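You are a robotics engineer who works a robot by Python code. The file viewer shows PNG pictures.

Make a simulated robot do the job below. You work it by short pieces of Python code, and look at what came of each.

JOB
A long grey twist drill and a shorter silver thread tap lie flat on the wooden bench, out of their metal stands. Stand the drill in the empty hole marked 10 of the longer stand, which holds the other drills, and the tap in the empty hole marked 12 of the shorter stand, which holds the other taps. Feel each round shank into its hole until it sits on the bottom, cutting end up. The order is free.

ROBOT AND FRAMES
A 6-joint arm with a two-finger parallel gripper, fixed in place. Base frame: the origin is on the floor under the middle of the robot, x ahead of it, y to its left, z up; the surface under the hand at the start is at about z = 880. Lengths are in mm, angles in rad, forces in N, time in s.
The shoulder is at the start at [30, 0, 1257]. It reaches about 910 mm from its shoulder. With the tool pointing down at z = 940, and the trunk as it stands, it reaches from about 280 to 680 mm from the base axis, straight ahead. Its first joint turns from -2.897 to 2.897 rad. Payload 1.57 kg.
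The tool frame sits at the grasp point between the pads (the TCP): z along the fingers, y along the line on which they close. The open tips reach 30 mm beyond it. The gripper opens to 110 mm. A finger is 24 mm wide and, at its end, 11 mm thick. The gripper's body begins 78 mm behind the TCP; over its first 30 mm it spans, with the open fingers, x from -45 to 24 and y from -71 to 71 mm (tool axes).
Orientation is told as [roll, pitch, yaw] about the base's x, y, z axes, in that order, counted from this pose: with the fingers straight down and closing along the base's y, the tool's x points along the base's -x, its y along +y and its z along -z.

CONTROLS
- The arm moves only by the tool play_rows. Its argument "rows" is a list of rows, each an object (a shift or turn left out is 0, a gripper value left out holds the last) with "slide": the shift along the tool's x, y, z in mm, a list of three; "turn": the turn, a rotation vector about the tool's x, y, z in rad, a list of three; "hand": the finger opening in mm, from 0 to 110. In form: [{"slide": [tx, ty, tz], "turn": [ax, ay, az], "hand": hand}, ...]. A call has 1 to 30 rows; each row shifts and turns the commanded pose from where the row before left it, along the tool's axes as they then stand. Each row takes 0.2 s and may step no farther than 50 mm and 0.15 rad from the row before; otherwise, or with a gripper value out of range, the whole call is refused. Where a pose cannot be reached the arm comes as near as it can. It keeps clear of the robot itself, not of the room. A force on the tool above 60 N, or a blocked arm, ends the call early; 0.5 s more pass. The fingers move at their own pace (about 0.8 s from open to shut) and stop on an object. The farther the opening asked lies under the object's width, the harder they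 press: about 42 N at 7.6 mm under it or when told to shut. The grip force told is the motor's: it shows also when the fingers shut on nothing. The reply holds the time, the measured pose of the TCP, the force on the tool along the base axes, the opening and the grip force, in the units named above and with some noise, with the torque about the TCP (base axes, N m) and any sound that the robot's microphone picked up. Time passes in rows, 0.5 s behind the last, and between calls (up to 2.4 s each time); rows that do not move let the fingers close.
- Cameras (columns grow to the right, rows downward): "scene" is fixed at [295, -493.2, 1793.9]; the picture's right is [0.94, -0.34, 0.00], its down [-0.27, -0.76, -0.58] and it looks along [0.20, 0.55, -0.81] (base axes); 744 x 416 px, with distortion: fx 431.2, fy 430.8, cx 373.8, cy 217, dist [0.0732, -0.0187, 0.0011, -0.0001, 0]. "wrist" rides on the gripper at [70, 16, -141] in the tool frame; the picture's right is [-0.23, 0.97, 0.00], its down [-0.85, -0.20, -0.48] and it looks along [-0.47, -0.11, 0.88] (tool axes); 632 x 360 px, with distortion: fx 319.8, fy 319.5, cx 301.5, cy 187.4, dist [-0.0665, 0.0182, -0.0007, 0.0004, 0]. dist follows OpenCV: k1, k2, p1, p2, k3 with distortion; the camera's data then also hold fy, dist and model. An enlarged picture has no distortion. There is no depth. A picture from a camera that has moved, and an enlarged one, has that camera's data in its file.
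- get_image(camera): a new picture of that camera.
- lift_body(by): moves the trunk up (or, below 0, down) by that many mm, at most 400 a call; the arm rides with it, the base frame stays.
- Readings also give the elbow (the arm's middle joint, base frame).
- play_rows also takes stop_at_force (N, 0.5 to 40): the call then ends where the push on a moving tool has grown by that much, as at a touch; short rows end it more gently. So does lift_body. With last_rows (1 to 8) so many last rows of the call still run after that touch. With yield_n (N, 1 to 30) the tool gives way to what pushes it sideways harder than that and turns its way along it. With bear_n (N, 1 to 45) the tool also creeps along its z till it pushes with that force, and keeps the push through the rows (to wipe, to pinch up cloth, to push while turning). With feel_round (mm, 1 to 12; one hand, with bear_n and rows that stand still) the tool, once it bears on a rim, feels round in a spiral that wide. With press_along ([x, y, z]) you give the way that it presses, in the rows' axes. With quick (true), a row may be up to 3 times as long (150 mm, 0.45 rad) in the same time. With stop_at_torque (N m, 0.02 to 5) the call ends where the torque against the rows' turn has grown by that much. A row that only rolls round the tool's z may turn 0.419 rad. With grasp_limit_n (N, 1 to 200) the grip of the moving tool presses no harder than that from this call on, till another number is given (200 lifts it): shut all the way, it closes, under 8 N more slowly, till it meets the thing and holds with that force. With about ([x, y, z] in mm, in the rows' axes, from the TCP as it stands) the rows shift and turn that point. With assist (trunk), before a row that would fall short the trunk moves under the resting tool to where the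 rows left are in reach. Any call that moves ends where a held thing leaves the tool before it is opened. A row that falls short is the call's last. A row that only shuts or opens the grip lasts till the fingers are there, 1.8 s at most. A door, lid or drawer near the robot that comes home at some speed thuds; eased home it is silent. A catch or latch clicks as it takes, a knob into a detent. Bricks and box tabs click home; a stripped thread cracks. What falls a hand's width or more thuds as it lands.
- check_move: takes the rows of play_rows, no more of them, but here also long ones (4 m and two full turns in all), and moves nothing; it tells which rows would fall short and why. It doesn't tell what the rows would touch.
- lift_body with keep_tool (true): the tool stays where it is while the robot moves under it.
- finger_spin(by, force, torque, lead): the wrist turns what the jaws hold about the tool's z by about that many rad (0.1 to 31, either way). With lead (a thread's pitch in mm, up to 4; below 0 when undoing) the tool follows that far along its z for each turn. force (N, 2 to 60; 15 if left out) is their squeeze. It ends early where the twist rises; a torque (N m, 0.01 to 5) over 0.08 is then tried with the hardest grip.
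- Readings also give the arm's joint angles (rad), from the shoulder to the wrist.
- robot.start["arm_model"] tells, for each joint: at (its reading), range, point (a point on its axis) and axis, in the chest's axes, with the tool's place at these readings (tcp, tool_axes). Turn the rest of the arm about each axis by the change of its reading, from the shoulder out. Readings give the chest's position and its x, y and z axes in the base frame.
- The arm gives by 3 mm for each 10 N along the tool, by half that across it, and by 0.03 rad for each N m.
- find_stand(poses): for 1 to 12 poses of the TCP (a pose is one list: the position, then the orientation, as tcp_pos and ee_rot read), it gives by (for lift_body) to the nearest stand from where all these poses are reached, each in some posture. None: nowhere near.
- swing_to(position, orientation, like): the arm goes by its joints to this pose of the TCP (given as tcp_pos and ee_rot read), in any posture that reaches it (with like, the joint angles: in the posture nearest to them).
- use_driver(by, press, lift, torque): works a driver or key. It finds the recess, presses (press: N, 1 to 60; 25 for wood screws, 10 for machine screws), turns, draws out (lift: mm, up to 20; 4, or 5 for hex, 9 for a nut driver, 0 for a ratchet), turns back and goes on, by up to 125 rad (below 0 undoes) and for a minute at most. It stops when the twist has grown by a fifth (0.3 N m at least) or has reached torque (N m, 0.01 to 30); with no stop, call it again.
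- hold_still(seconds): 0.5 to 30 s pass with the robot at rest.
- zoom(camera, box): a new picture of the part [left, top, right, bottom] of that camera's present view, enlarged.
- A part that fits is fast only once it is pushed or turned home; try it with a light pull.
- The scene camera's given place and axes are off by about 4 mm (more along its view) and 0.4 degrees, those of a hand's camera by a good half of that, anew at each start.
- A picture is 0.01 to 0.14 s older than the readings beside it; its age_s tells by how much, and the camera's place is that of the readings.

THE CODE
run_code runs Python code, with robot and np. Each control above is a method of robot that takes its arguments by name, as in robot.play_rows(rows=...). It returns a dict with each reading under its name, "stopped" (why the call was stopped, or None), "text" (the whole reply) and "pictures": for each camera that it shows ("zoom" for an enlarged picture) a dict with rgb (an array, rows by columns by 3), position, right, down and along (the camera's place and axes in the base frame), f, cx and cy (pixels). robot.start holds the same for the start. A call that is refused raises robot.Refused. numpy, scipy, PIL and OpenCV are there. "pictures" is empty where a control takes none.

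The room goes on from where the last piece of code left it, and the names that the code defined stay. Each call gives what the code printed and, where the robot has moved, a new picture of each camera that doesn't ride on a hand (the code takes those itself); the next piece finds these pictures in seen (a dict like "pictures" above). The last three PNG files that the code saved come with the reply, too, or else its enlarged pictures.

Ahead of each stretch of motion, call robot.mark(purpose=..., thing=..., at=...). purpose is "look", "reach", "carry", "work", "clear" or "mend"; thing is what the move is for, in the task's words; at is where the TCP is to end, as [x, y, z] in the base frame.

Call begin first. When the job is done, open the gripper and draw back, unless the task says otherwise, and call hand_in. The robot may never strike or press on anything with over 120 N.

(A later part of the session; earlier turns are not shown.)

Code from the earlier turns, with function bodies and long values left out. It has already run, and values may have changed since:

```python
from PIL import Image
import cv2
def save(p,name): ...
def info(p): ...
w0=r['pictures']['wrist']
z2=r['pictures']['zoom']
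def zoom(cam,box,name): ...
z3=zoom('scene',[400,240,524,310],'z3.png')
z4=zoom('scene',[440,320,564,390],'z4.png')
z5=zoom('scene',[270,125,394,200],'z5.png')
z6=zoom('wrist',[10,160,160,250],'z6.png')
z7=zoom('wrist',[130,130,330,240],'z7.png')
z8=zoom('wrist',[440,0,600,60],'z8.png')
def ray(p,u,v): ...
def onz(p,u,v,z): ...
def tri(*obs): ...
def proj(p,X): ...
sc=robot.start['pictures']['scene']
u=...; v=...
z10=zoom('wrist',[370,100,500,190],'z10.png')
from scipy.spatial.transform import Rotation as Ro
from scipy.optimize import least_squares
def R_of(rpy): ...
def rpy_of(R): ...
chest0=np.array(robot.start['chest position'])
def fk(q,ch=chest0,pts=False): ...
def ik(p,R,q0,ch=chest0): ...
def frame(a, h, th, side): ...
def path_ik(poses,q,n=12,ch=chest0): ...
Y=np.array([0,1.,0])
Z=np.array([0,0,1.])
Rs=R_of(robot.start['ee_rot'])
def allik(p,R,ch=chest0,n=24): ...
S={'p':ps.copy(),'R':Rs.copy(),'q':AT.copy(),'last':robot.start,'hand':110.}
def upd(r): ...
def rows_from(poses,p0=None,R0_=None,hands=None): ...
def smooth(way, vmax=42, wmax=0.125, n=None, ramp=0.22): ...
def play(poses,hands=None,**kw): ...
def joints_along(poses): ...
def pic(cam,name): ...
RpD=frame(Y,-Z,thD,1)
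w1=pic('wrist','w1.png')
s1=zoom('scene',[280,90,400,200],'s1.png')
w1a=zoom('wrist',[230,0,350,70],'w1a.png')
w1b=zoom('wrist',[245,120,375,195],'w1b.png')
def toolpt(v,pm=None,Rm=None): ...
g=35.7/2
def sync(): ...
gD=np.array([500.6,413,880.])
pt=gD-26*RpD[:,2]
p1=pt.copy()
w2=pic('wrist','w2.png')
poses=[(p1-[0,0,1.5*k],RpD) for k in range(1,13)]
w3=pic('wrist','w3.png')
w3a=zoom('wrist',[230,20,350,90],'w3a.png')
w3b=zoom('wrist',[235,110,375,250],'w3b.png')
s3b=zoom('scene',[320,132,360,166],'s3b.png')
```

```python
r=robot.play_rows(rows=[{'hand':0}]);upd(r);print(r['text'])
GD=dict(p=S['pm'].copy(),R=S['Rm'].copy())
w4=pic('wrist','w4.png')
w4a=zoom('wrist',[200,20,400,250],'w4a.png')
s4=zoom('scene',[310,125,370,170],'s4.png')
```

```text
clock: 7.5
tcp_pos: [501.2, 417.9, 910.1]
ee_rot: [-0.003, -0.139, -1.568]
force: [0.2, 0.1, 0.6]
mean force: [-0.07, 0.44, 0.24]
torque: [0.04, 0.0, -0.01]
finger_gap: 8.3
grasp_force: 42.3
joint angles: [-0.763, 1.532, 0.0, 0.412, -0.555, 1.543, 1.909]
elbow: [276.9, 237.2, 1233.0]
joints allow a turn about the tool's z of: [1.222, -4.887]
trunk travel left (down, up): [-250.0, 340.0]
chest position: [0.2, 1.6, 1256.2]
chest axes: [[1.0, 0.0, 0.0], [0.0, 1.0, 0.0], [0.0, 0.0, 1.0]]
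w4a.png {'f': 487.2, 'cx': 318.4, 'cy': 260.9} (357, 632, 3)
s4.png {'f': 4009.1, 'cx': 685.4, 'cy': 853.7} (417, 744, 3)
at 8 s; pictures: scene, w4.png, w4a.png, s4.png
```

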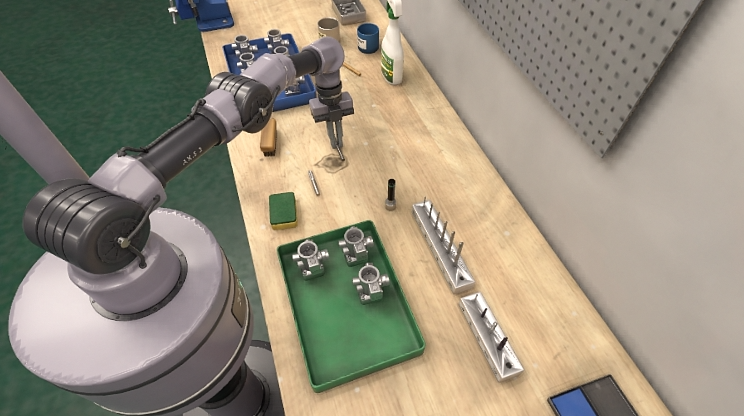

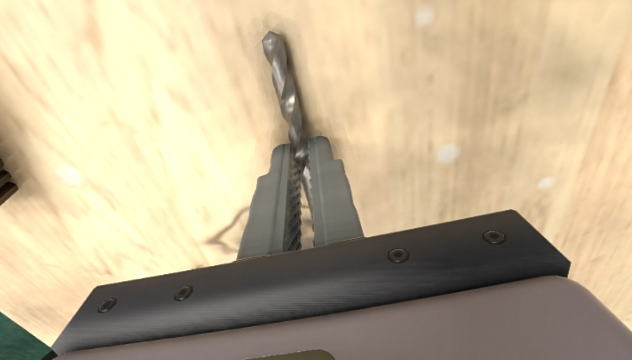

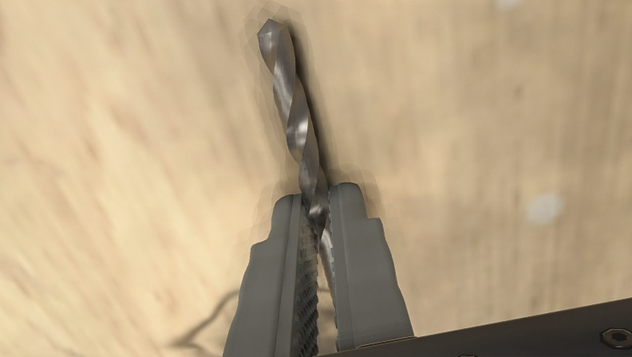

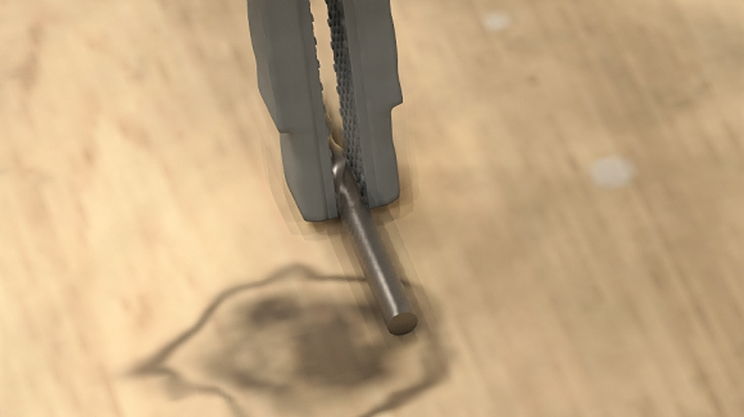

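```python
sync()
aT=GD['R'].T@Y; aT[1]=0; aT/=np.linalg.norm(aT)
endT=GD['R'].T@(np.array([501.2,347,884.5])-GD['p']); endT[1]=0
print('axis in tool',aT,'end in tool',endT)
def place_R(aT,phd):
    th=np.arctan2(-aT[2],aT[0]);ph=np.radians(phd)
    return frame(Z,np.array([np.cos(ph),np.sin(ph),0]),th,1)
RqD=place_R(aT,35);print(RqD@aT)
H10=np.array([643.3,-123.6,908.]);H12=np.array([643,-330,908.])
camT=np.array([70,16,-141.]);camA=np.stack([Rs.T@np.array(w0[k]) for k in('right','down','along')])
def fake(p,R): return dict(w0,position=p+R@camT,right=R@camA[0],down=R@camA[1],along=R@camA[2])
def slerp(Ra,Rb,s): return Ro.from_rotvec(Ro.from_matrix(Rb@Ra.T).as_rotvec()*s).as_matrix()@Ra
hov=H10+[0,0,20]-RqD@endT;print('hover',hov)
Ra=S['R']
way=[(S['p'],Ra),(S['p']+[0,-4,55],Ra),(np.array([505,290,1070.]),slerp(Ra,RqD,0.2)),(np.array([520,40,1095.]),slerp(Ra,RqD,0.62)),(np.array([560,-115,1065.]),slerp(Ra,RqD,0.9)),(hov+[-8,-6,22],RqD),(hov,RqD)]
poses=smooth(way,ramp=0.12);J=joints_along(poses)
for k,(p,R) in enumerate(poses):
    c=fake(p,R);print(k,p.round(),'end',(p+R@endT).round(),'wrist',(p-243*R[:,2]).round(),J[k].round(2),proj(c,[H10,H12]).round().ravel())
```

```text
axis in tool [ 0.99035398  0.         -0.13856045] end in tool [-66.66894568   0.          35.17688279]
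[ 0. -0.  1.]
hover [ 622.32980022 -138.28349196  998.89998016]
0 [501. 418. 918.] end [501. 347. 893.] wrist [ 502.  451. 1159.] [-0.76  1.5   0.47 -0.55  1.52  1.92  0.  ] [471. 438. 460. 469.]
1 [501. 416. 942.] end [501. 346. 917.] wrist [ 502.  450. 1183.] [-0.76  1.42  0.55 -0.54  1.51  1.92  0.  ] [465. 420. 455. 453.]
2 [501. 409. 982.] end [501. 339. 954.] wrist [ 498.  434. 1224.] [-0.75  1.24  0.79 -0.49  1.39  1.98  0.  ] [465. 401. 459. 442.]
3 [ 502.  385. 1015.] end [500. 317. 981.] wrist [ 490.  393. 1257.] [-0.7   1.05  1.08 -0.39  1.17  2.05  0.  ] [475. 392. 474. 444.]
4 [ 503.  353. 1040.] end [ 500.  288. 1003.] wrist [ 483.  347. 1283.] [-0.65  0.9   1.3  -0.3   1.    2.07  0.  ] [482. 381. 487. 443.]
5 [ 504.  318. 1061.] end [ 500.  255. 1019.] wrist [ 476.  297. 1301.] [-0.58  0.78  1.48 -0.21  0.85  2.05  0.  ] [488. 370. 501. 443.]
6 [ 505.  280. 1072.] end [ 501.  221. 1025.] wrist [ 466.  241. 1309.] [-0.5   0.68  1.66 -0.06  0.68  1.98  0.  ] [499. 363. 523. 450.]
7 [ 507.  243. 1079.] end [ 502.  189. 1026.] wrist [ 453.  183. 1308.] [-0.41  0.59  1.82  0.2   0.51  1.8   0.  ] [512. 358. 554. 463.]
8 [ 509.  202. 1084.] end [ 504.  154. 1027.] wrist [ 440.  124. 1304.] [-0.29  0.53  1.95  0.61  0.41  1.4   0.  ] [521. 348. 586. 471.]
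9 [ 511.  162. 1089.] end [ 507.  120. 1027.] wrist [ 427.   67. 1296.] [-0.16  0.5   2.05  1.06  0.42  0.9   0.  ] [524. 333. 616. 474.]
10 [ 513.  121. 1092.] end [ 510.   85. 1026.] wrist [ 415.   12. 1286.] [-0.03  0.49  2.12  1.35  0.53  0.51  0.  ] [520. 315. 642. 471.]
11 [ 516.   81. 1094.] end [ 515.   51. 1025.] wrist [ 403.  -41. 1272.] [0.11 0.51 2.16 1.46 0.68 0.25 0.  ] [510. 296. 664. 462.]
12 [ 520.   41. 1095.] end [ 521.   18. 1023.] wrist [ 392.  -91. 1254.] [0.25 0.55 2.17 1.47 0.84 0.09 0.  ] [494. 278. 679. 447.]
13 [ 525.    1. 1093.] end [ 529.  -15. 1019.] wrist [ 383. -138. 1232.] [ 0.38  0.62  2.15  1.44  1.   -0.02  0.  ] [473. 262. 685. 428.]
14 [ 532.  -39. 1088.] end [ 539.  -48. 1013.] wrist [ 377. -183. 1207.] [ 0.49  0.71  2.09  1.38  1.14 -0.09  0.  ] [446. 250. 679. 405.]
15 [ 543.  -77. 1079.] end [ 552.  -80. 1004.] wrist [ 375. -223. 1177.] [ 0.58  0.81  2.    1.33  1.28 -0.13  0.  ] [417. 242. 669. 384.]
16 [ 556. -109. 1068.] end [ 569. -105.  994.] wrist [ 376. -254. 1143.] [ 0.64  0.93  1.9   1.31  1.41 -0.16  0.  ] [390. 243. 663. 371.]
17 [ 580. -131. 1052.] end [ 597. -122.  979.] wrist [ 391. -274. 1106.] [ 0.65  1.06  1.75  1.31  1.51 -0.15  0.  ] [363. 253. 669. 377.]
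18 [ 610. -144. 1027.] end [ 630. -130.  956.] wrist [ 414. -283. 1065.] [ 0.64  1.19  1.59  1.35  1.57 -0.12  0.  ] [336. 265. 705. 400.]
19 [ 620. -141. 1006.] end [ 641. -126.  935.] wrist [ 423. -279. 1040.] [ 0.62  1.27  1.52  1.38  1.58 -0.12  0.  ] [329. 261. 767. 413.]
20 [ 622. -138.  999.] end [ 643. -124.  928.] wrist [ 425. -276. 1033.] [ 0.61  1.29  1.5   1.39  1.58 -0.13  0.  ] [330. 258. 799. 418.]
at 8 s; pictures: none, as the robot has not moved
```

```python
def azp(az,pit):
    az=np.radians(az);return frame(Z,np.array([np.cos(az),np.sin(az),0]),np.radians(pit),1)
RM=azp(35,45);M=np.array([560,-125,1058.])
way=[(S['p'],Ra),(S['p']+[0,-4,55],Ra),(np.array([507,290,1055.]),slerp(Ra,RM,0.2)),(np.array([525,60,1075.]),slerp(Ra,RM,0.65)),(M,RM)]
poses=smooth(way,ramp=0.15);J=joints_along(poses)
for k,(p,R) in enumerate(poses):
    c=fake(p,R);print(k,p.round(),'end',(p+R@endT).round(),'wrist',(p-243*R[:,2]).round(),J[k].round(2),proj(c,[H10,H12]).round().ravel())
rows=rows_from(poses);print(max(np.linalg.norm(r_['slide']) for r_ in rows),max(np.linalg.norm(r_['turn']) for r_ in rows))
print(robot.check_move(rows=rows_from(poses+[(hov,RqD),(hov-[0,0,50],RqD)]))['text'])
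```

```text
0 [501. 418. 918.] end [501. 347. 892.] wrist [ 502.  451. 1158.] [-0.76  1.5   0.46 -0.55  1.52  1.92  0.  ] [472. 438. 460. 469.]
1 [501. 417. 941.] end [501. 346. 915.] wrist [ 502.  450. 1181.] [-0.76  1.42  0.55 -0.54  1.51  1.92  0.  ] [465. 421. 455. 454.]
2 [501. 410. 978.] end [500. 339. 951.] wrist [ 500.  439. 1220.] [-0.75  1.28  0.73 -0.51  1.44  1.96  0.  ] [465. 398. 458. 437.]
3 [ 502.  383. 1010.] end [499. 314. 979.] wrist [ 497.  401. 1252.] [-0.71  1.1   1.   -0.43  1.26  2.04  0.  ] [476. 381. 474. 429.]
4 [ 504.  348. 1033.] end [ 498.  281. 1000.] wrist [ 494.  357. 1275.] [-0.65  0.96  1.21 -0.37  1.13  2.07  0.  ] [485. 363. 488. 420.]
5 [ 506.  311. 1050.] end [ 498.  245. 1014.] wrist [ 491.  310. 1292.] [-0.59  0.85  1.38 -0.31  1.01  2.08  0.  ] [492. 346. 502. 411.]
6 [ 508.  270. 1058.] end [ 497.  207. 1018.] wrist [ 485.  256. 1300.] [-0.51  0.75  1.55 -0.22  0.85  2.08  0.  ] [507. 331. 526. 408.]
7 [ 511.  229. 1064.] end [ 497.  170. 1019.] wrist [ 477.  200. 1303.] [-0.42  0.67  1.7  -0.09  0.7   2.04  0.  ] [522. 314. 557. 404.]
8 [ 513.  188. 1069.] end [ 497.  133. 1019.] wrist [ 469.  146. 1304.] [-0.32  0.6   1.82  0.08  0.58  1.93  0.  ] [530. 293. 584. 396.]
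9 [ 517.  147. 1072.] end [ 499.   97. 1019.] wrist [ 460.   93. 1302.] [-0.21  0.56  1.91  0.3   0.49  1.73  0.  ] [531. 269. 608. 383.]
10 [ 520.  106. 1074.] end [ 501.   60. 1017.] wrist [ 452.   41. 1298.] [-0.09  0.54  1.97  0.56  0.45  1.47  0.  ] [525. 243. 627. 365.]
11 [ 525.   64. 1075.] end [ 504.   25. 1014.] wrist [ 443.  -10. 1292.] [0.03 0.53 2.01 0.82 0.47 1.18 0.  ] [511. 217. 640. 343.]
12 [ 530.   23. 1074.] end [ 509.  -11. 1010.] wrist [ 436.  -59. 1283.] [0.15 0.55 2.03 1.01 0.52 0.94 0.  ] [489. 193. 644. 318.]
13 [ 537.  -18. 1072.] end [ 516.  -46. 1005.] wrist [ 430. -107. 1271.] [0.26 0.58 2.02 1.12 0.59 0.77 0.  ] [460. 173. 639. 293.]
14 [ 545.  -58. 1068.] end [525. -81. 999.] wrist [ 425. -152. 1257.] [0.37 0.63 1.98 1.18 0.68 0.66 0.  ] [425. 159. 625. 269.]
15 [ 553.  -95. 1063.] end [ 534. -113.  992.] wrist [ 422. -192. 1243.] [0.46 0.69 1.93 1.2  0.76 0.6  0.  ] [390. 151. 605. 248.]
16 [ 558. -118. 1059.] end [ 540. -131.  988.] wrist [ 420. -216. 1233.] [0.51 0.73 1.89 1.2  0.81 0.57 0.  ] [369. 149. 590. 236.]
17 [ 560. -125. 1058.] end [ 542. -138.  986.] wrist [ 419. -224. 1230.] [0.52 0.74 1.87 1.2  0.82 0.57 0.  ] [361. 148. 585. 233.]
41.49627058397499 0.10919633288226219
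every row is in reach
at 8 s; pictures: scene
```

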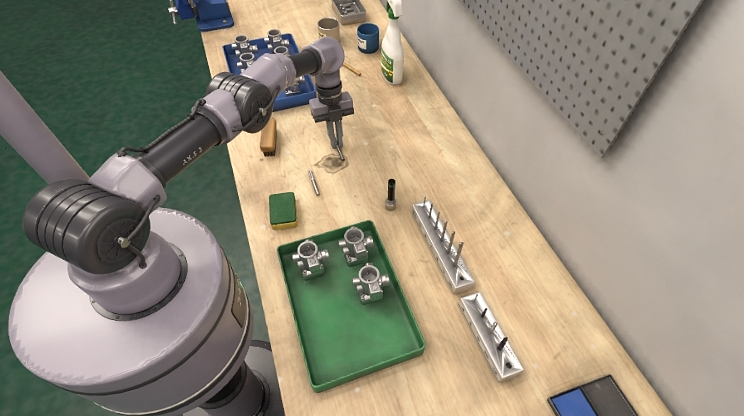

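```python
M=np.array([560,-118,1059.]);way[-1]=(M,RM)
poses=smooth(way,ramp=0.18)
robot.mark(purpose='carry',thing='twist drill',at=[float(v) for v in hov-[0,0,43]])
r=play(poses)
w5=pic('wrist','w5.png');P5=dict(p=S['pm'].copy(),R=S['Rm'].copy())
u,v=proj(w5,H10)[0];w5a=zoom('wrist',[int(u-55),int(v-35),int(u+55),int(v+35)],'w5a.png')
u,v=proj(sc,toolpt([0,0,26]))[0];s5=zoom('scene',[int(u-62),int(v-35),int(u+62),int(v+35)],'s5.png')
```

```text
clock: 9.7
tcp_pos: [510.2, 269.3, 1058.5]
ee_rot: [0.088, 0.081, -1.785]
force: [0.4, 0.8, 0.2]
torque: [-0.03, -0.02, -0.01]
finger_gap: 0.4
grasp_force: 32.6
joint angles: [-0.508, 0.744, 0.0, 1.557, -0.213, 0.84, 2.07]
elbow: [258.1, 127.5, 1484.3]
joints allow a turn about the tool's z of: [0.873, -5.061]
trunk travel left (down, up): [-250.0, 340.0]
chest position: [0.2, 1.6, 1257.4]
chest axes: [[1.0, -0.0001, -0.0007], [0.0001, 1.0, -0.002], [0.0007, 0.002, 1.0]]
heard: thud
stopped in row 9: the held thing left the tool; the commanded pose is now the measured one
err to plan [-49.8 387.3  -0.5] [-0.6441  0.3286  0.6761]
Traceback (most recent call last):
  File "code17", line 6, in <module>
    u,v=proj(w5,H10)[0];w5a=zoom('wrist',[int(u-55),int(v-35),int(u+55),int(v+35)],'w5a.png')
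                            ~~~~^^^^^^^^^^^^^^^^^^^^^^^^^^^^^^^^^^^^^^^^^^^^^^^^^^^^^^^^^^^^^
  File "code2", line 2, in zoom
    r=robot.zoom(camera=cam,box=box); p=r['pictures']['zoom']; save(p,name); print(name,{k:p[k] for k in ['f','cx','cy']},p['rgb'].shape); return p
Refused: 367 is not a number from 0 to 360
at 10 s; pictures: scene, w5.png
```

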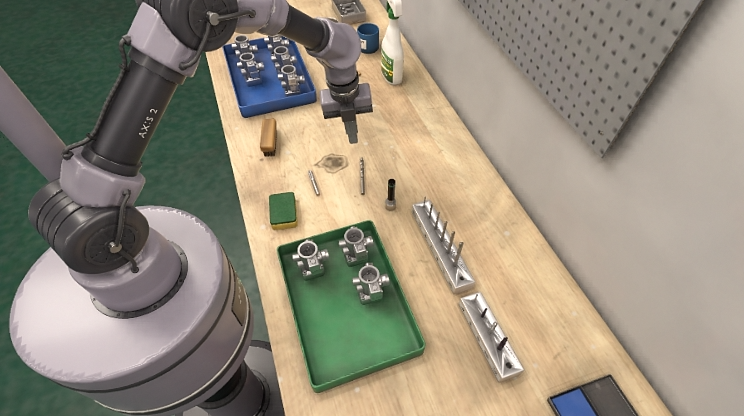

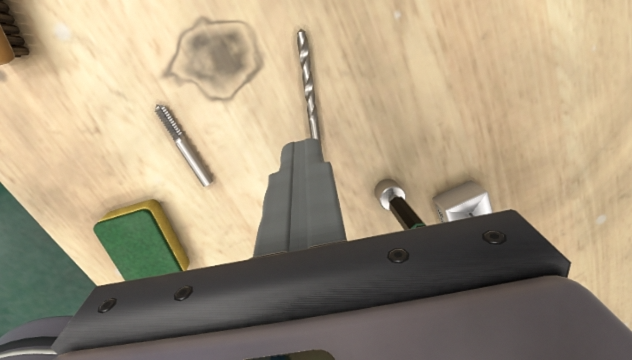

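```python
w5=pic('wrist','w5.png')
w5a=zoom('wrist',[240,15,380,165],'w5a.png')
s5=zoom('scene',[300,110,420,215],'s5.png')
s5b=zoom('scene',[330,105,375,150],'s5b.png')
```

```text
w5a.png {'f': 743.9, 'cx': 295.7, 'cy': 409.7} (357, 632, 3)
s5.png {'f': 1716.4, 'cx': 426.6, 'cy': 424.7} (417, 744, 3)
s5b.png {'f': 4016.5, 'cx': 569.9, 'cy': 1040.2} (417, 744, 3)
at 10 s; pictures: w5a.png, s5.png, s5b.png
```

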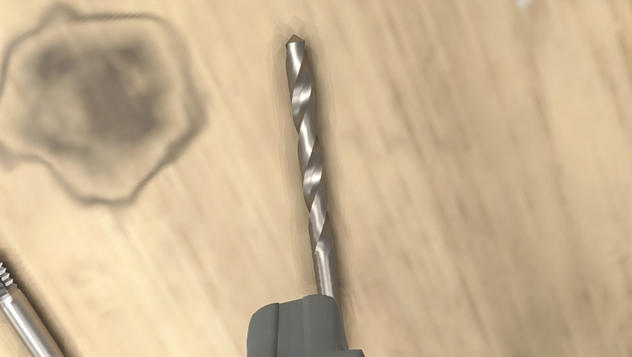

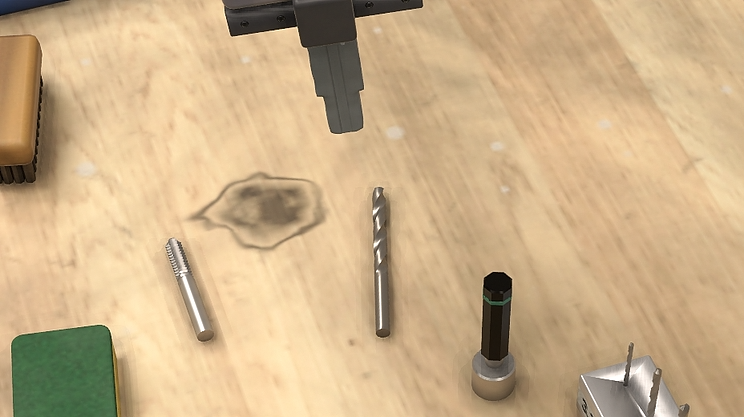

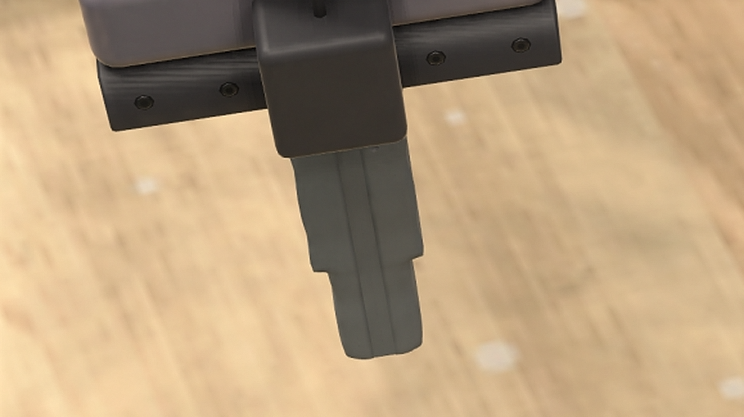

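```python
def camray(p,u,v):
    o,d=ray(p,u,v);return np.array([d@np.array(p[k]) for k in('right','down','along')])
yc=camA@np.array([0,1,0.])
def fit_tip(obs,sgn):
    A=np.zeros((3,3));b=np.zeros(3)
    for p,u,v,g in obs:
        d=camray(p,u,v);d/=np.linalg.norm(d);M_=np.eye(3)-np.outer(d,d);o=-sgn*g/2*yc;A+=M_;b+=M_@o
    Xc=np.linalg.solve(A,b);return (camA.T@Xc+camT).round(2)
print('right pad corner in nominal tool frame',fit_tip([(z10,168.5,80,109.8),(w1b,423,66,35.7),(w3b,363.5,66,26)],1))
print('left',fit_tip([(w0,207,163.5,109.8),(w1b,114,136,35.7),(w3b,242,94,26)],-1))
def ortho(p,z=880,x0=280,x1=860,y0=-420,y1=620,res=1.0):
    xs=np.arange(x0,x1,res);ys=np.arange(y0,y1,res);Xg,Yg=np.meshgrid(xs,ys,indexing='ij')
    Pw=np.stack([Xg.ravel(),Yg.ravel(),np.full(Xg.size,z)],1)-np.array(p['position'])
    c=np.stack([Pw@np.array(p[k]) for k in('right','down','along')],1);x=c[:,0]/c[:,2];y=c[:,1]/c[:,2];bad=(c[:,2]<=0)|(x*x+y*y>2)
    if 'dist' in p:
        k1,k2,p1,p2,k3=p['dist'];r2=x*x+y*y;f=1+k1*r2+k2*r2*r2
        x,y=x*f+2*p1*x*y+p2*(r2+2*x*x),y*f+p1*(r2+2*y*y)+2*p2*x*y
    u=p['f']*x+p['cx'];v=p.get('fy',p['f'])*y+p['cy'];u[bad]=-1
    return cv2.remap(np.asarray(p['rgb']).astype(np.uint8),u.reshape(Xg.shape).astype(np.float32),v.reshape(Xg.shape).astype(np.float32),cv2.INTER_CUBIC)
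ims=[ortho(p,y0=60,y1=600,x0=300,x1=800) for p in (w0,w1,w3,w5,s5,s1)]
Image.fromarray(np.vstack([np.hstack(ims[:3]),np.hstack(ims[3:])])).save('o.png')
```

```text
right pad corner in nominal tool frame [ 9.03  1.27 29.28]
left [ 8.75 -0.48 28.57]
at 10 s; pictures: o.png
```

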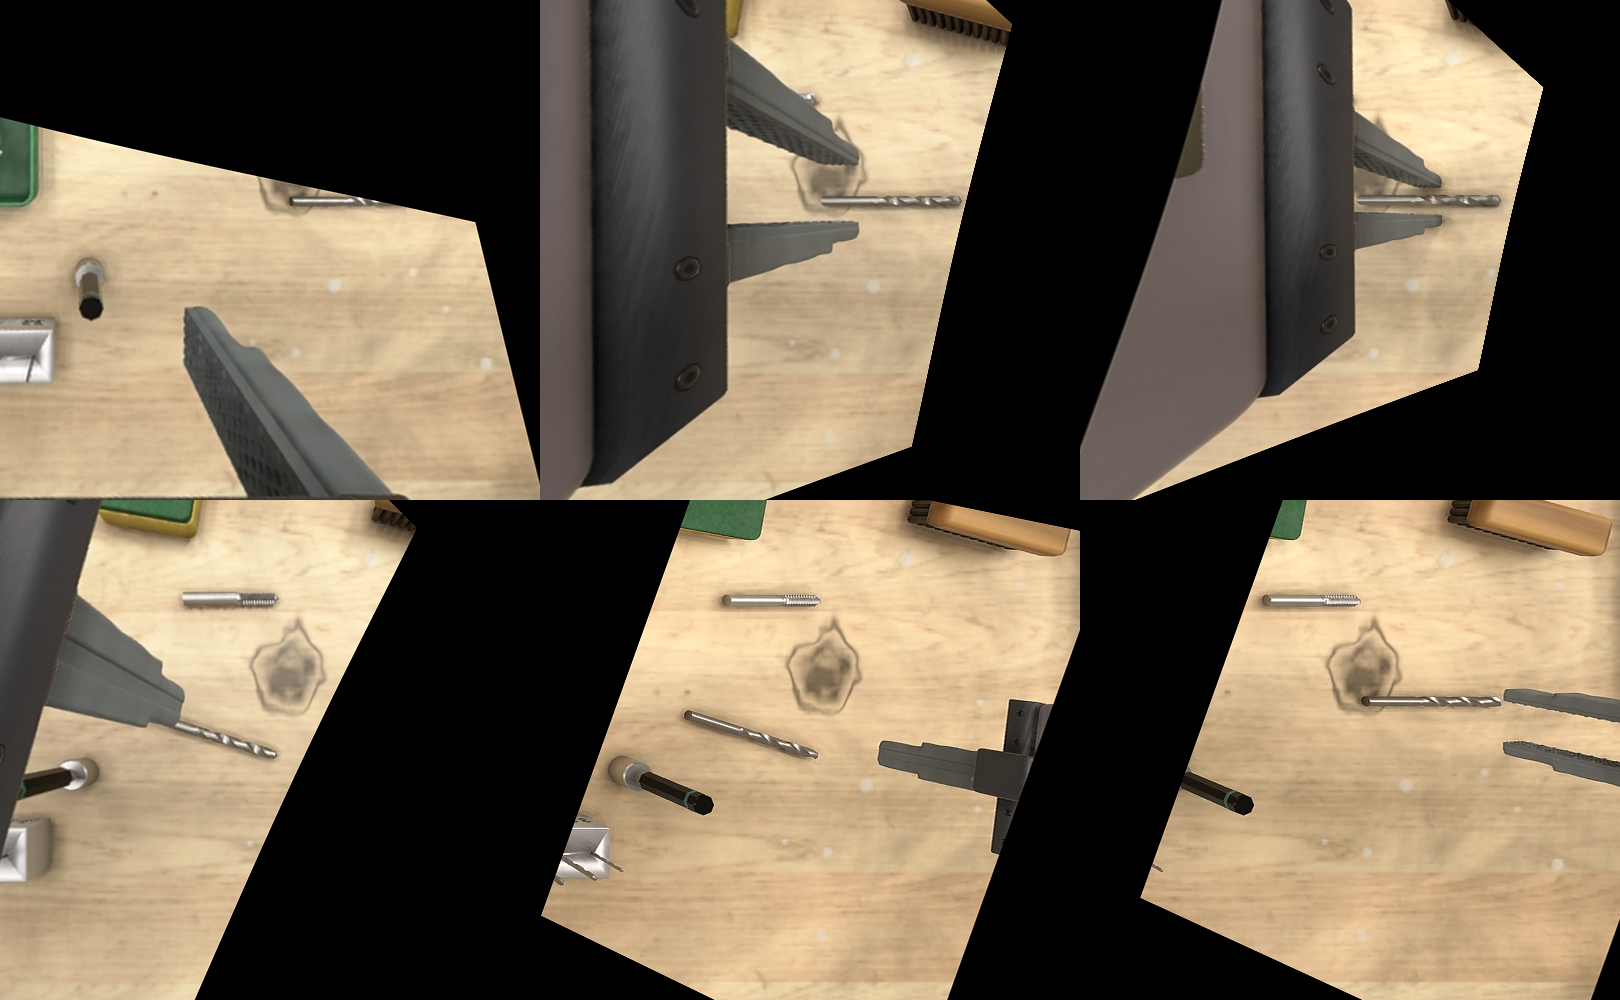

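```python
def qz(cam,box): return robot.zoom(camera=cam,box=box)['pictures']['zoom']
sA=qz('scene',[270,100,470,230]);sB=qz('scene',[400,180,620,400])
def hp(im):
    g=im.astype(np.float32)[...,2]*0.6+im.astype(np.float32)[...,0]*0.4
    return cv2.GaussianBlur(g,(0,0),1.5)-cv2.GaussianBlur(g,(0,0),9)
def woodmask(im):
    f=im.astype(float);m=(f[...,0]>150)&(f[...,0]-f[...,2]>18)&(f[...,0]>f[...,1])&(f[...,1]>120)
    return cv2.morphologyEx(m.astype(np.uint8),cv2.MORPH_CLOSE,np.ones((3,3)))
X0,Y0=280,-420
def matches(pa,pb,hw=20,sr=12,step=22,thr=0.8):
    A=ortho(pa);B=ortho(pb);ma=woodmask(A);mb=woodmask(B);ha=hp(A);hb=hp(B);out=[]
    for i in range(hw+sr,A.shape[0]-hw-sr,step):
        for j in range(hw+sr,A.shape[1]-hw-sr,step):
            e=hw+6
            if ma[i-e:i+e,j-e:j+e].mean()<0.995 or mb[i-e:i+e,j-e:j+e].mean()<0.995: continue
            c=cv2.matchTemplate(hb[i-hw-sr:i+hw+sr+1,j-hw-sr:j+hw+sr+1],ha[i-hw:i+hw+1,j-hw:j+hw+1],cv2.TM_CCOEFF_NORMED)
            a,b=np.unravel_index(c.argmax(),c.shape)
            if c[a,b]<thr or min(a,b)==0 or max(a,b)==2*sr: continue
            cx=c[a-1,b]-2*c[a,b]+c[a+1,b];cy=c[a,b-1]-2*c[a,b]+c[a,b+1]
            if cy>-0.015 or cx>-0.015: continue
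            da=a-sr+0.5*(c[a-1,b]-c[a+1,b])/cx;db=b-sr+0.5*(c[a,b-1]-c[a,b+1])/cy
            out.append((np.array([X0+i,Y0+j,880.]),np.array([X0+i+da,Y0+j+db,880.])))
    return out
PICS=dict(w0=w0,w1=w1,w2=w2,w3=w3,w5=w5,sA=sA,sB=sB)
MT=[]
def addm(a,b):
    m=matches(PICS[a],PICS[b]);print(a,b,len(m),np.median([y-x for x,y in m],0).round(1) if m else '')
    for x,y in m: MT.append((a,b,x,y))
for a,b in [('w0','sA'),('w0','sB'),('w1','sA'),('w2','sA'),('w3','sA'),('w5','sA'),('w1','w3'),('w1','w2'),('w0','w1'),('w0','w5'),('w1','w5')]: addm(a,b)
```

```text
w0 sA 63 [-0.2 -8.4  0. ]
w0 sB 57 [-2.1 -7.3  0. ]
w1 sA 70 [-0.8 -7.2  0. ]
w2 sA 34 [-0.8 -6.9  0. ]
w3 sA 26 [ 0.8 -5.7  0. ]
w5 sA 79 [-2.  -4.7  0. ]
w1 w3 29 [-1.2 -0.5  0. ]
w1 w2 36 [0.2 0.5 0. ]
w0 w1 20 [ 1.  -0.9  0. ]
w0 w5 29 [ 1.5 -3.5  0. ]
w1 w5 21 [-0.4 -1.4  0. ]
at 10 s; pictures: 045_zoom.png, 046_zoom.png
```

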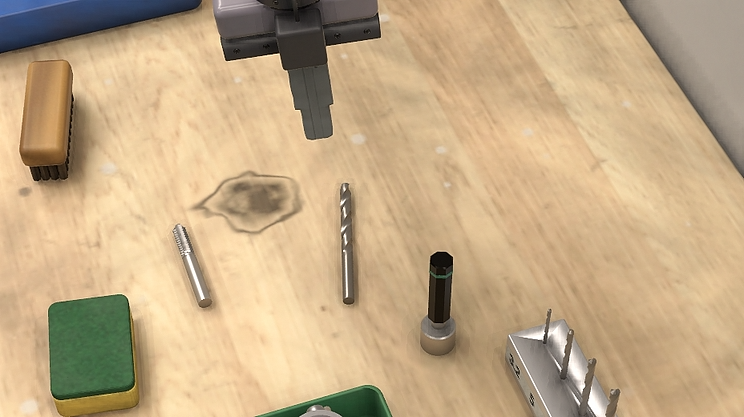

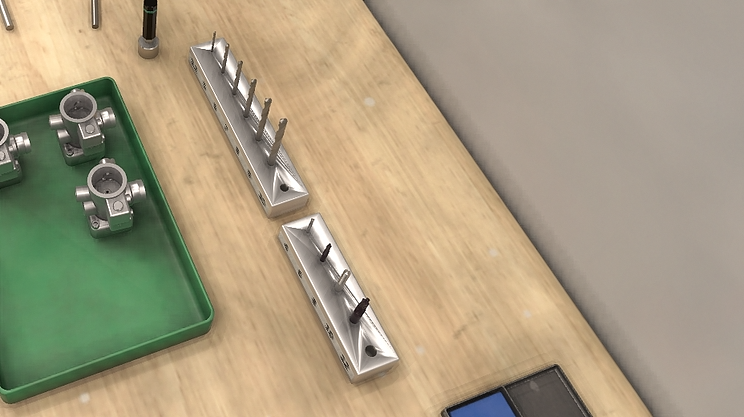

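```python
def axes(p):
    A=np.stack([np.array(p[k],float) for k in('right','down','along')],1);U,_,Vt=np.linalg.svd(A);return U@Vt
def corr(p,x,extra=None):
    A=axes(p);o=np.array(p['position'],float);sceneq=abs(o[2]-1793.9)<1
    d=x[6:12] if sceneq else x[0:6]
    o2=o+A@d[:3];A2=A@Ro.from_rotvec(d[3:]*1e-3).as_matrix()
    if extra is not None:
        o2=o2+extra[:3];A2=Ro.from_rotvec(extra[3:]*1e-3).as_matrix()@A2
    return dict(p,position=o2,right=A2[:,0],down=A2[:,1],along=A2[:,2])
def bundle(extra_res=None,verbose=True):
    wn=[k for k in PICS if k[0]=='w']
    groups={}
    for a,b,xa,xb in MT: groups.setdefault((a,b),[]).append((xa,xb))
    G=[]
    for (a,b),L in groups.items():
        L=np.array(L);G.append((a,b,(L[:,0]-PICS[a]['position'])@axes(PICS[a]),(L[:,1]-PICS[b]['position'])@axes(PICS[b])))
    def cams(x): return {k:corr(PICS[k],x,x[13+6*wn.index(k):19+6*wn.index(k)] if k in wn else None) for k in PICS}
    def hit(c,D,z):
        d=D@axes(c).T;return c['position']+d*((z-c['position'][2])/d[:,2])[:,None]
    def f(x):
        C=cams(x);res=[]
        for a,b,Da,Db in G:
            e=(hit(C[a],Da,880+x[12])-hit(C[b],Db,880+x[12]))[:,:2]/np.array([0.6,1.2]);res.append(e.ravel())
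        res.append(x[:3]/2.);res.append(x[3:6]/3.);res.append(x[6:9]/np.array([3,3,6.]));res.append(x[9:12]/5.)
        res.append((x[13:].reshape(-1,6)/np.array([.5,.5,.5,1.5,1.5,1.5])).ravel())
        # fingertip corner seen by the wrist camera
        Xc=camA@(np.array([8.9,0.4,29.0])-camT);Xt=camT+camA.T@(x[:3]+Ro.from_rotvec(x[3:6]*1e-3).as_matrix()@Xc)
        res.append((Xt-np.array([11.3,0,29.8]))/np.array([1.0,0.3,0.7]))
        if extra_res: res.append(extra_res(x,C))
        return np.concatenate(res)
    s=least_squares(f,np.zeros(13+6*len(wn)),loss='soft_l1')
    cov=np.linalg.inv(s.jac.T@s.jac)
    if verbose:
        print('wrist',s.x[:6].round(1),'scene',s.x[6:12].round(1),'bench',880+s.x[12].round(1),'+-',np.sqrt(cov[12,12]).round(1),'rms',np.sqrt(np.mean(s.fun**2)).round(2));print(dict(zip(wn,s.x[13:].reshape(-1,6).round(1).tolist())))
    return s.x,{k:s.x[13+6*i:19+6*i] for i,k in enumerate(wn)}
XC,EX=bundle()
C=lambda p,k=None: corr(p,XC,EX.get(k))
print('hole12',tri((C(z4),412.5,269.5),(C(z6,'w0'),130.5,273.5)))
print('hole10',tri((C(z3),373,228),(C(z6,'w0'),603,172)))
print('corner',tri((C(z4),374,343),(C(z6,'w0'),57,235)),tri((C(z3),368,346),(C(z6,'w0'),469,143)),tri((C(z3),483,307),(C(z6,'w0'),529,244)),tri((C(z3),335,285),(C(z7,'w0'),25,203)))
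print('old drill tip',tri((C(w1a,'w1'),241,35),(C(z5),359,24),(C(w3a,'w3'),207,60)),'end',tri((C(z5),431,194),(C(z8,'w0'),148,83)))
print('tray corner',tri((C(z2),168,73),(C(w0,'w0'),270,66)),tri((C(z2),279,335),(C(w0,'w0'),24,133)))
print('new drill tip',tri((C(w5a,'w5'),295,35),(C(s5),379,188)))
print('scene check fingertips',proj(C(s1),[np.array([500.9,416.7,992.6])+R_of([-0.002,-0.142,-1.577])@np.array(v) for v in([-12,-17.85,30],[-12,17.85,30])]).round())
print(proj(C(s3b),[np.array([501.1,417.8,910.2])+R_of([-0.003,-0.139,-1.568])@np.array(v) for v in([-12,-13,30],[-12,13,30])]).round())
```

```text
wrist [-1.1 -2.2 -0.2 -1.9  0.5  3.2] scene [ 2.   0.1  3.4  4.2 -2.9 -1.2] bench 879.0 +- 1.0 rms 0.33
{'w0': [0.0, -0.1, 0.6, -0.6, -1.4, -0.9], 'w1': [-0.1, -0.0, 0.2, -0.2, -0.7, -0.9], 'w2': [-0.1, -0.6, 0.1, -0.2, 0.2, 0.5], 'w3': [0.9, 0.1, -0.3, 0.6, -0.6, 1.0], 'w5': [-0.4, 1.1, -0.7, 0.4, 0.7, -0.2]}
hole12 (array([ 640.1, -325.5,  912.8]), [0.1, 0.1])
hole10 (array([ 640.4, -121. ,  912.4]), [0.0, 0.0])
corner (array([ 616.8, -342.4,  912.1]), [0.7, 0.7]) (array([ 617. , -164.4,  912. ]), [0.1, 0.1]) (array([ 664.6, -164.6,  912. ]), [0.0, 0.0]) (array([ 616.8, -137.5,  911.8]), [0.4, 0.4])
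old drill tip (array([501. , 483.2, 883.6]), [0.2, 0.0, 0.1]) end (array([501.1, 349.8, 882.1]), [0.2, 0.2])
tray corner (array([495.6,  96.8, 918.8]), [0.9, 0.9]) (array([ 495.1, -242.2,  916.4]), [1.3, 1.3])
new drill tip (array([555.2, 339. , 884. ]), [0.2, 0.2])
scene check fingertips [[331. 144.]
 [378. 133.]]
[[290. 206.]
 [394. 180.]]
at 10 s; pictures: none, as the robot has not moved
```

```python
H10=np.array([640.4,-121.0,912.]);H12=np.array([640.1,-325.5,912.])
s6=zoom('scene',[335,150,395,200],'s6.png')
print('tap tips',tri((C(z4),402,108),(C(z6,'w0'),103,346)),tri((C(z4),338,20),(C(z6,'w0'),209,314)),tri((C(z3),462,326),(C(z6,'w0'),416,251)))
def on_vertical(p,u,v,x):
    o,d=ray(p,u,v);return o+d*(x-o[0])/d[0]
print('drill9 tip',on_vertical(C(z3),376,13,640.4).round(1),'base',onz(C(z3),333,150,912).round(1))
print('carb3',tri((C(z2),166,182),(C(w0,'w0'),88,54)))
s7=zoom('scene',[290,10,400,150],'s7.png')
im=np.asarray(s7['rgb']).astype(np.uint8).copy();im=cv2.resize(im,None,fx=2,fy=2,interpolation=cv2.INTER_CUBIC)
def draw(im,p,pts,col,s=1):
    uv=(proj(p,pts)*s+(s-1)/2).round().astype(np.int32);cv2.polylines(im,[uv],False,col,1)
an=np.linspace(0,2*np.pi,40)
for zt in (-140,-170,-200,-243):
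    draw(im,C(s7),[toolpt([40*np.cos(a),40*np.sin(a),zt]) for a in an],(255,255,0),2)
draw(im,C(s7),[toolpt(v) for v in([-24,-71,-78],[-24,71,-78],[-24,71,-108],[-24,-71,-108],[-24,-71,-78])],(0,255,0),2)
draw(im,C(s7),[toolpt(v) for v in([-45,-20,-78],[-45,20,-78],[-45,20,-125],[-45,-20,-125],[-45,-20,-78])],(255,0,0),2)
Image.fromarray(im).save('s7.png')
```

```text
s6.png {'f': 3597.6, 'cx': 445.4, 'cy': 559.0} (417, 744, 3)
tap tips (array([ 640.5, -289. ,  968.4]), [1.0, 1.0]) (array([ 639.9, -252.7,  960.4]), [0.1, 0.1]) (array([ 640.5, -180.8,  944.2]), [0.0, 0.0])
drill9 tip [ 640.4  -86.4 1013.9] base [641.1 -84.8 912. ]
carb3 (array([434.7, -70. , 971.8]), [0.0, 0.0])
s7.png {'f': 1308.2, 'cx': 458.9, 'cy': 619.6} (417, 744, 3)
at 10 s; pictures: s6.png, s7.png
```

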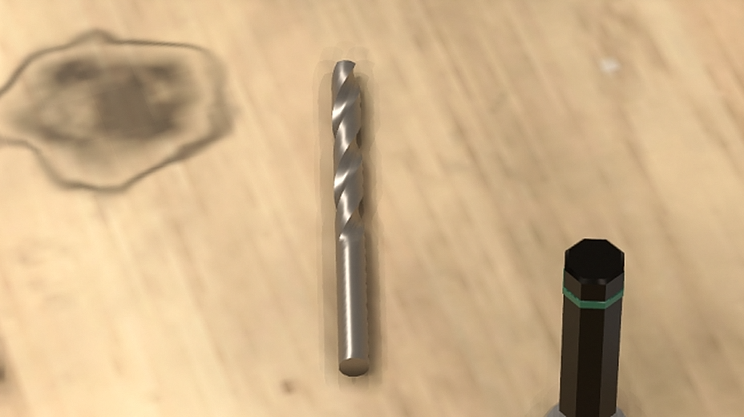

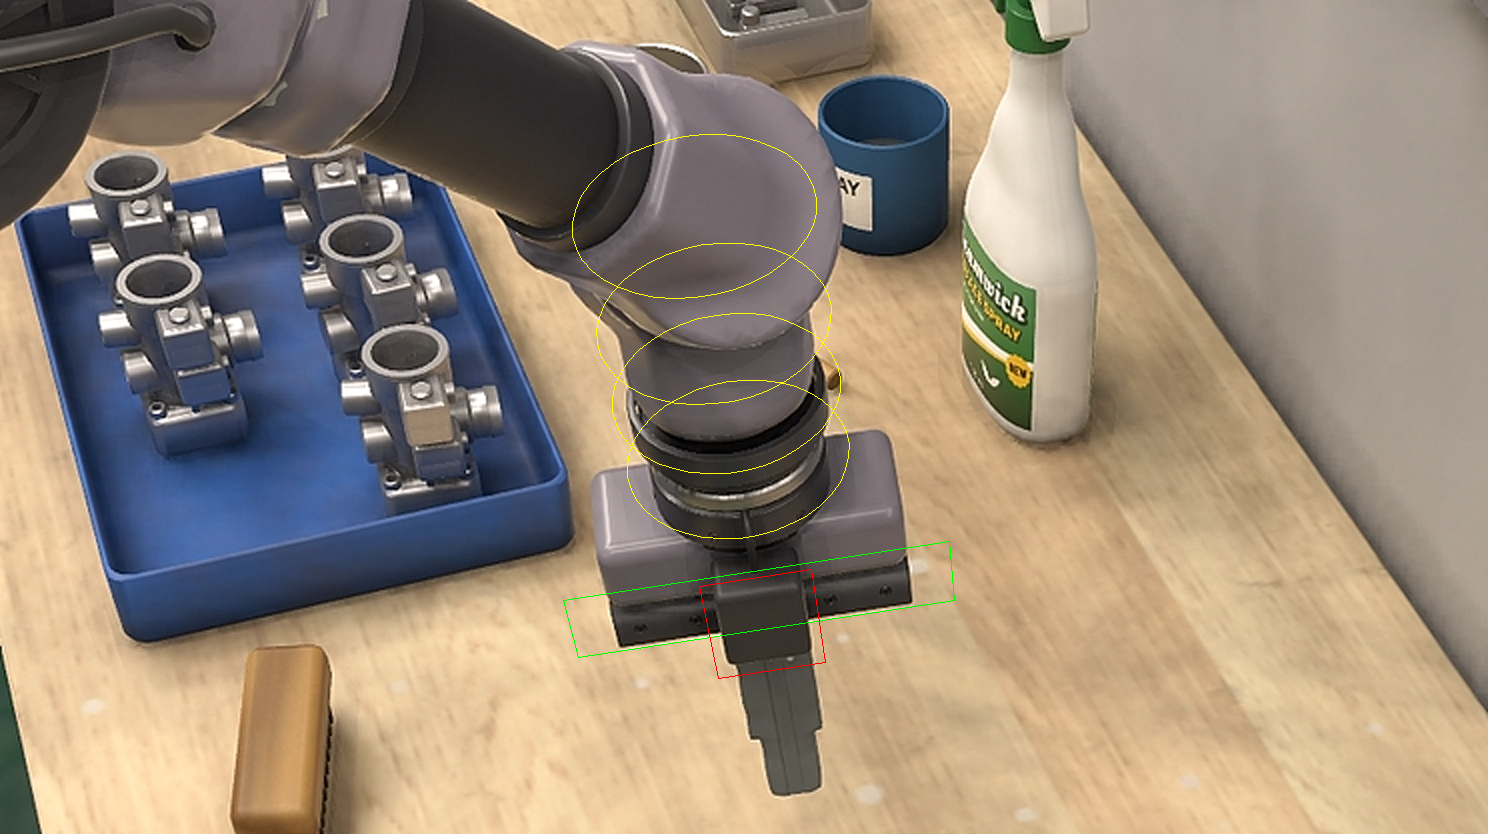

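```python
ZB=879.2
e=onz(C(s6),353.5,367,ZB+5);t=tri((C(w5a,'w5'),295,35),(C(s6),344,61))[0];print(e.round(1),t,np.linalg.norm(t-e))
aD=t-e;aD[2]=0;aD/=np.linalg.norm(aD);print(aD,np.degrees(np.arctan2(aD[1],aD[0])))
RpD=frame(aD,-Z,0,1);gD=e+70*aD;gD[2]=ZB+5
pt=gD-25*RpD[:,2];print(pt)
sync()
p1=pt+[0,0,9]
way=[(S['p'],S['R']),(pt+[-2,-1,70],RpD),(p1,RpD)]
poses=smooth(way,vmax=28)
for k,(p,R) in enumerate(poses):print(p.round(1))
print(joints_along(poses).round(2))
RqD=azp(47,0)
print(robot.check_move(rows=rows_from(poses+[(pt,RpD)]))['text'])
print(allik(H10+[0,0,46]-25*RqD[:,2],RqD,chest0,10))
```

```text
[514.1 209.9 884.2] [554.9 339.  885.1] 135.40637230897963
[0.30124418 0.95354703 0.        ] 72.4676530123497
[535.19761182 276.63479991 909.2       ]
[ 513.6  270.2 1050.9]
[ 522.7  272.6 1027.6]
[ 529.8  274.6 1002.9]
[533.3 275.7 977.4]
[534.5 276.3 951.7]
[535.2 276.6 926.6]
[535.2 276.6 918.2]
[[-0.51  0.78  1.52 -0.22  0.85  2.08  0.  ]
 [-0.5   0.86  1.44 -0.24  0.9   2.09  0.  ]
 [-0.5   0.95  1.35 -0.25  0.94  2.1   0.  ]
 [-0.5   1.03  1.27 -0.26  0.98  2.11  0.  ]
 [-0.5   1.08  1.25 -0.25  0.94  2.13  0.  ]
 [-0.5   1.13  1.23 -0.24  0.91  2.14  0.  ]
 [-0.5   1.15  1.22 -0.24  0.9   2.14  0.  ]]
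every row is in reach
[array([ 0.64,  1.59,  1.03,  1.09,  1.83, -0.05]), array([ 0.64,  1.59,  1.03, -0.9 , -1.83, -2.04])]
at 10 s; pictures: scene
```

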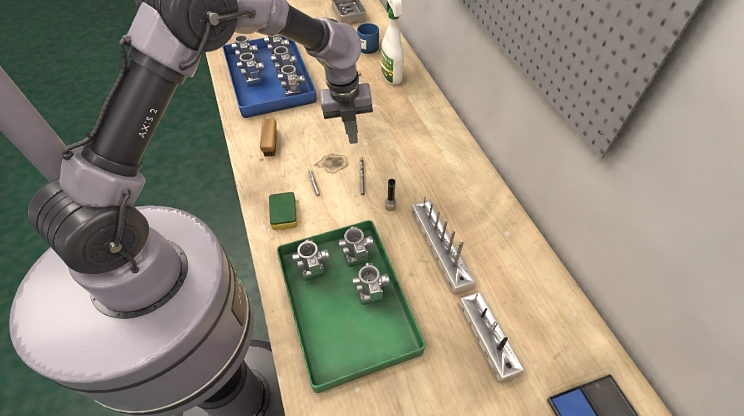

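```python
robot.mark(purpose='mend',thing='twist drill',at=[float(v) for v in pt])
r=play(poses,hands=[28]*len(poses))
w6=pic('wrist','w6.png');w6a=zoom('wrist',[200,10,400,250],'w6a.png')
im=cv2.resize(np.asarray(w6a['rgb']).astype(np.uint8),None,fx=2,fy=2,interpolation=cv2.INTER_CUBIC)
n_=np.cross(aD,Z)
draw(im,C(w6a),[e+5*n_,e+5*n_+133*aD,e-5*n_+133*aD,e-5*n_,e+5*n_],(0,255,0),2)
Image.fromarray(im).save('w6a.png')
```

```text
clock: 11.6
tcp_pos: [532.1, 275.1, 919.9]
ee_rot: [-0.004, 0.007, -1.878]
force: [0.3, -0.2, -0.7]
torque: [-0.03, 0.03, 0.01]
finger_gap: 27.7
grasp_force: 0.0
joint angles: [-0.497, 1.141, 0.0, 1.237, -0.223, 0.887, 2.135]
elbow: [316.6, 156.6, 1368.4]
joints allow a turn about the tool's z of: [0.873, -5.061]
trunk travel left (down, up): [-250.0, 340.0]
chest position: [0.0, -0.5, 1256.7]
chest axes: [[1.0, 0.0, 0.0], [0.0, 1.0, -0.0001], [0.0, 0.0001, 1.0]]
err to plan [-3.1 -1.5  1.7] [ 0.0079  0.0017 -0.0012]
w6a.png {'f': 466.2, 'cx': 318.3, 'cy': 265.1} (357, 632, 3)
at 12 s; pictures: scene, w6.png, w6a.png
```

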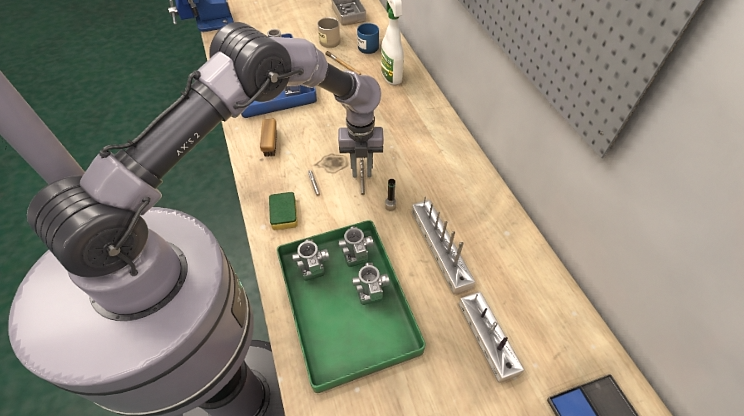

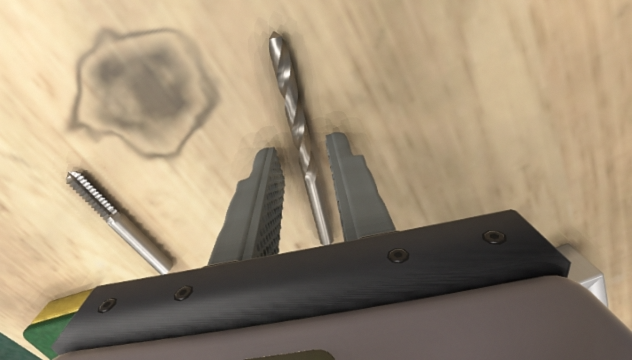

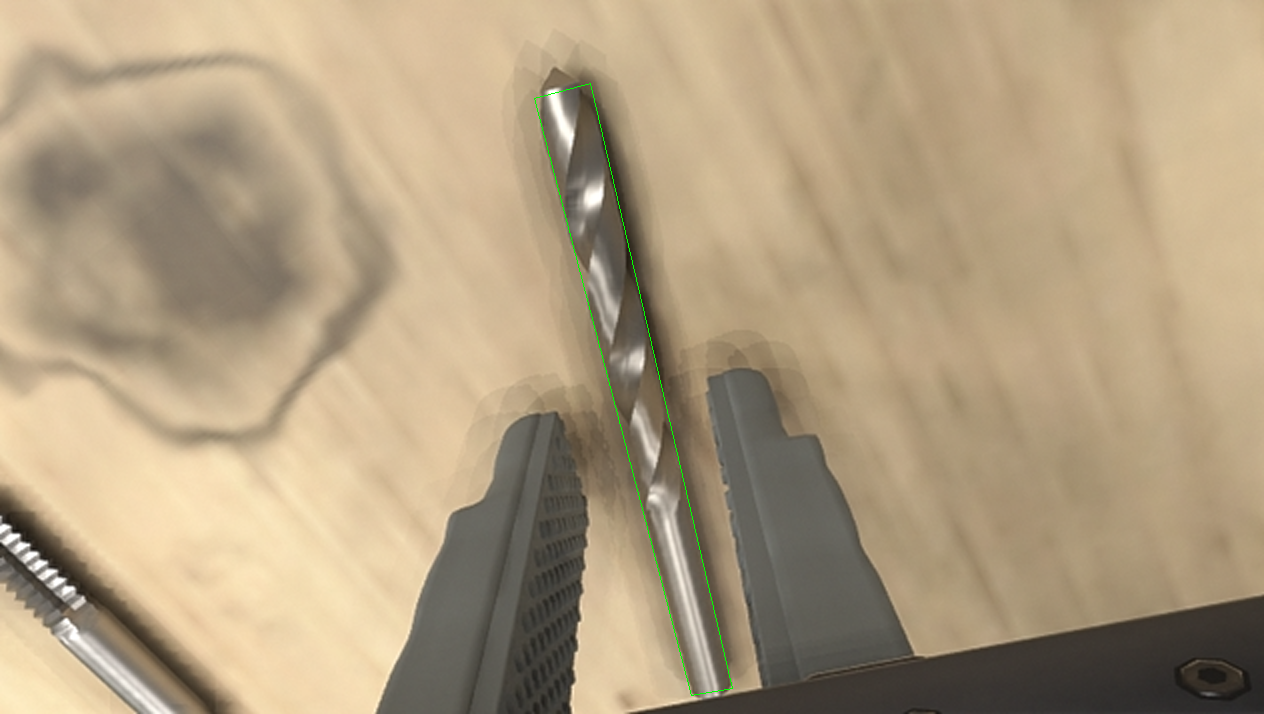

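```python
sync()
tg=pt-0.6*n_+1.0*aD
poses=[(np.r_[(S['p'][:2]+tg[:2])/2,917],slerp(S['R'],RpD,0.5)),(np.r_[tg[:2],914.5],RpD)]+[(np.r_[tg[:2],914.5-1.0*k],RpD) for k in range(1,12)]
r=play(poses,stop_at_force=4)
w7=pic('wrist','w7.png');w7a=zoom('wrist',[235,110,375,250],'w7a.png')
u,v=proj(C(sc),gD)[0];s8=zoom('scene',[int(u-35),int(v-22),int(u+35),int(v+22)],'s8.png')
```

```text
clock: 13.9
tcp_pos: [536.2, 277.7, 909.7]
ee_rot: [-0.004, 0.0, -1.878]
force: [0.5, -1.1, 1.2]
torque: [0.01, -0.02, 0.0]
finger_gap: 27.7
grasp_force: 0.1
joint angles: [-0.503, 1.178, 0.0, 1.19, -0.236, 0.904, 2.142]
elbow: [320.5, 160.0, 1354.1]
joints allow a turn about the tool's z of: [0.873, -5.061]
trunk travel left (down, up): [-250.0, 340.0]
chest position: [-0.2, -0.7, 1256.6]
chest axes: [[1.0, 0.0, 0.0001], [0.0, 1.0, 0.0001], [-0.0001, -0.0001, 1.0]]
stopped in row 9: the force on the tool changed by as much as was asked; the commanded pose now lies on the row's line, as far along as the tool got
err to plan [ 1.3 -0.1  6.2] [ 0.0012  0.0038 -0.0012]
w7a.png {'f': 810.7, 'cx': 307.0, 'cy': 197.6} (357, 632, 3)
s8.png {'f': 4092.2, 'cx': 483.7, 'cy': 616.2} (417, 744, 3)
at 14 s; pictures: scene, w7.png, w7a.png, s8.png
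```

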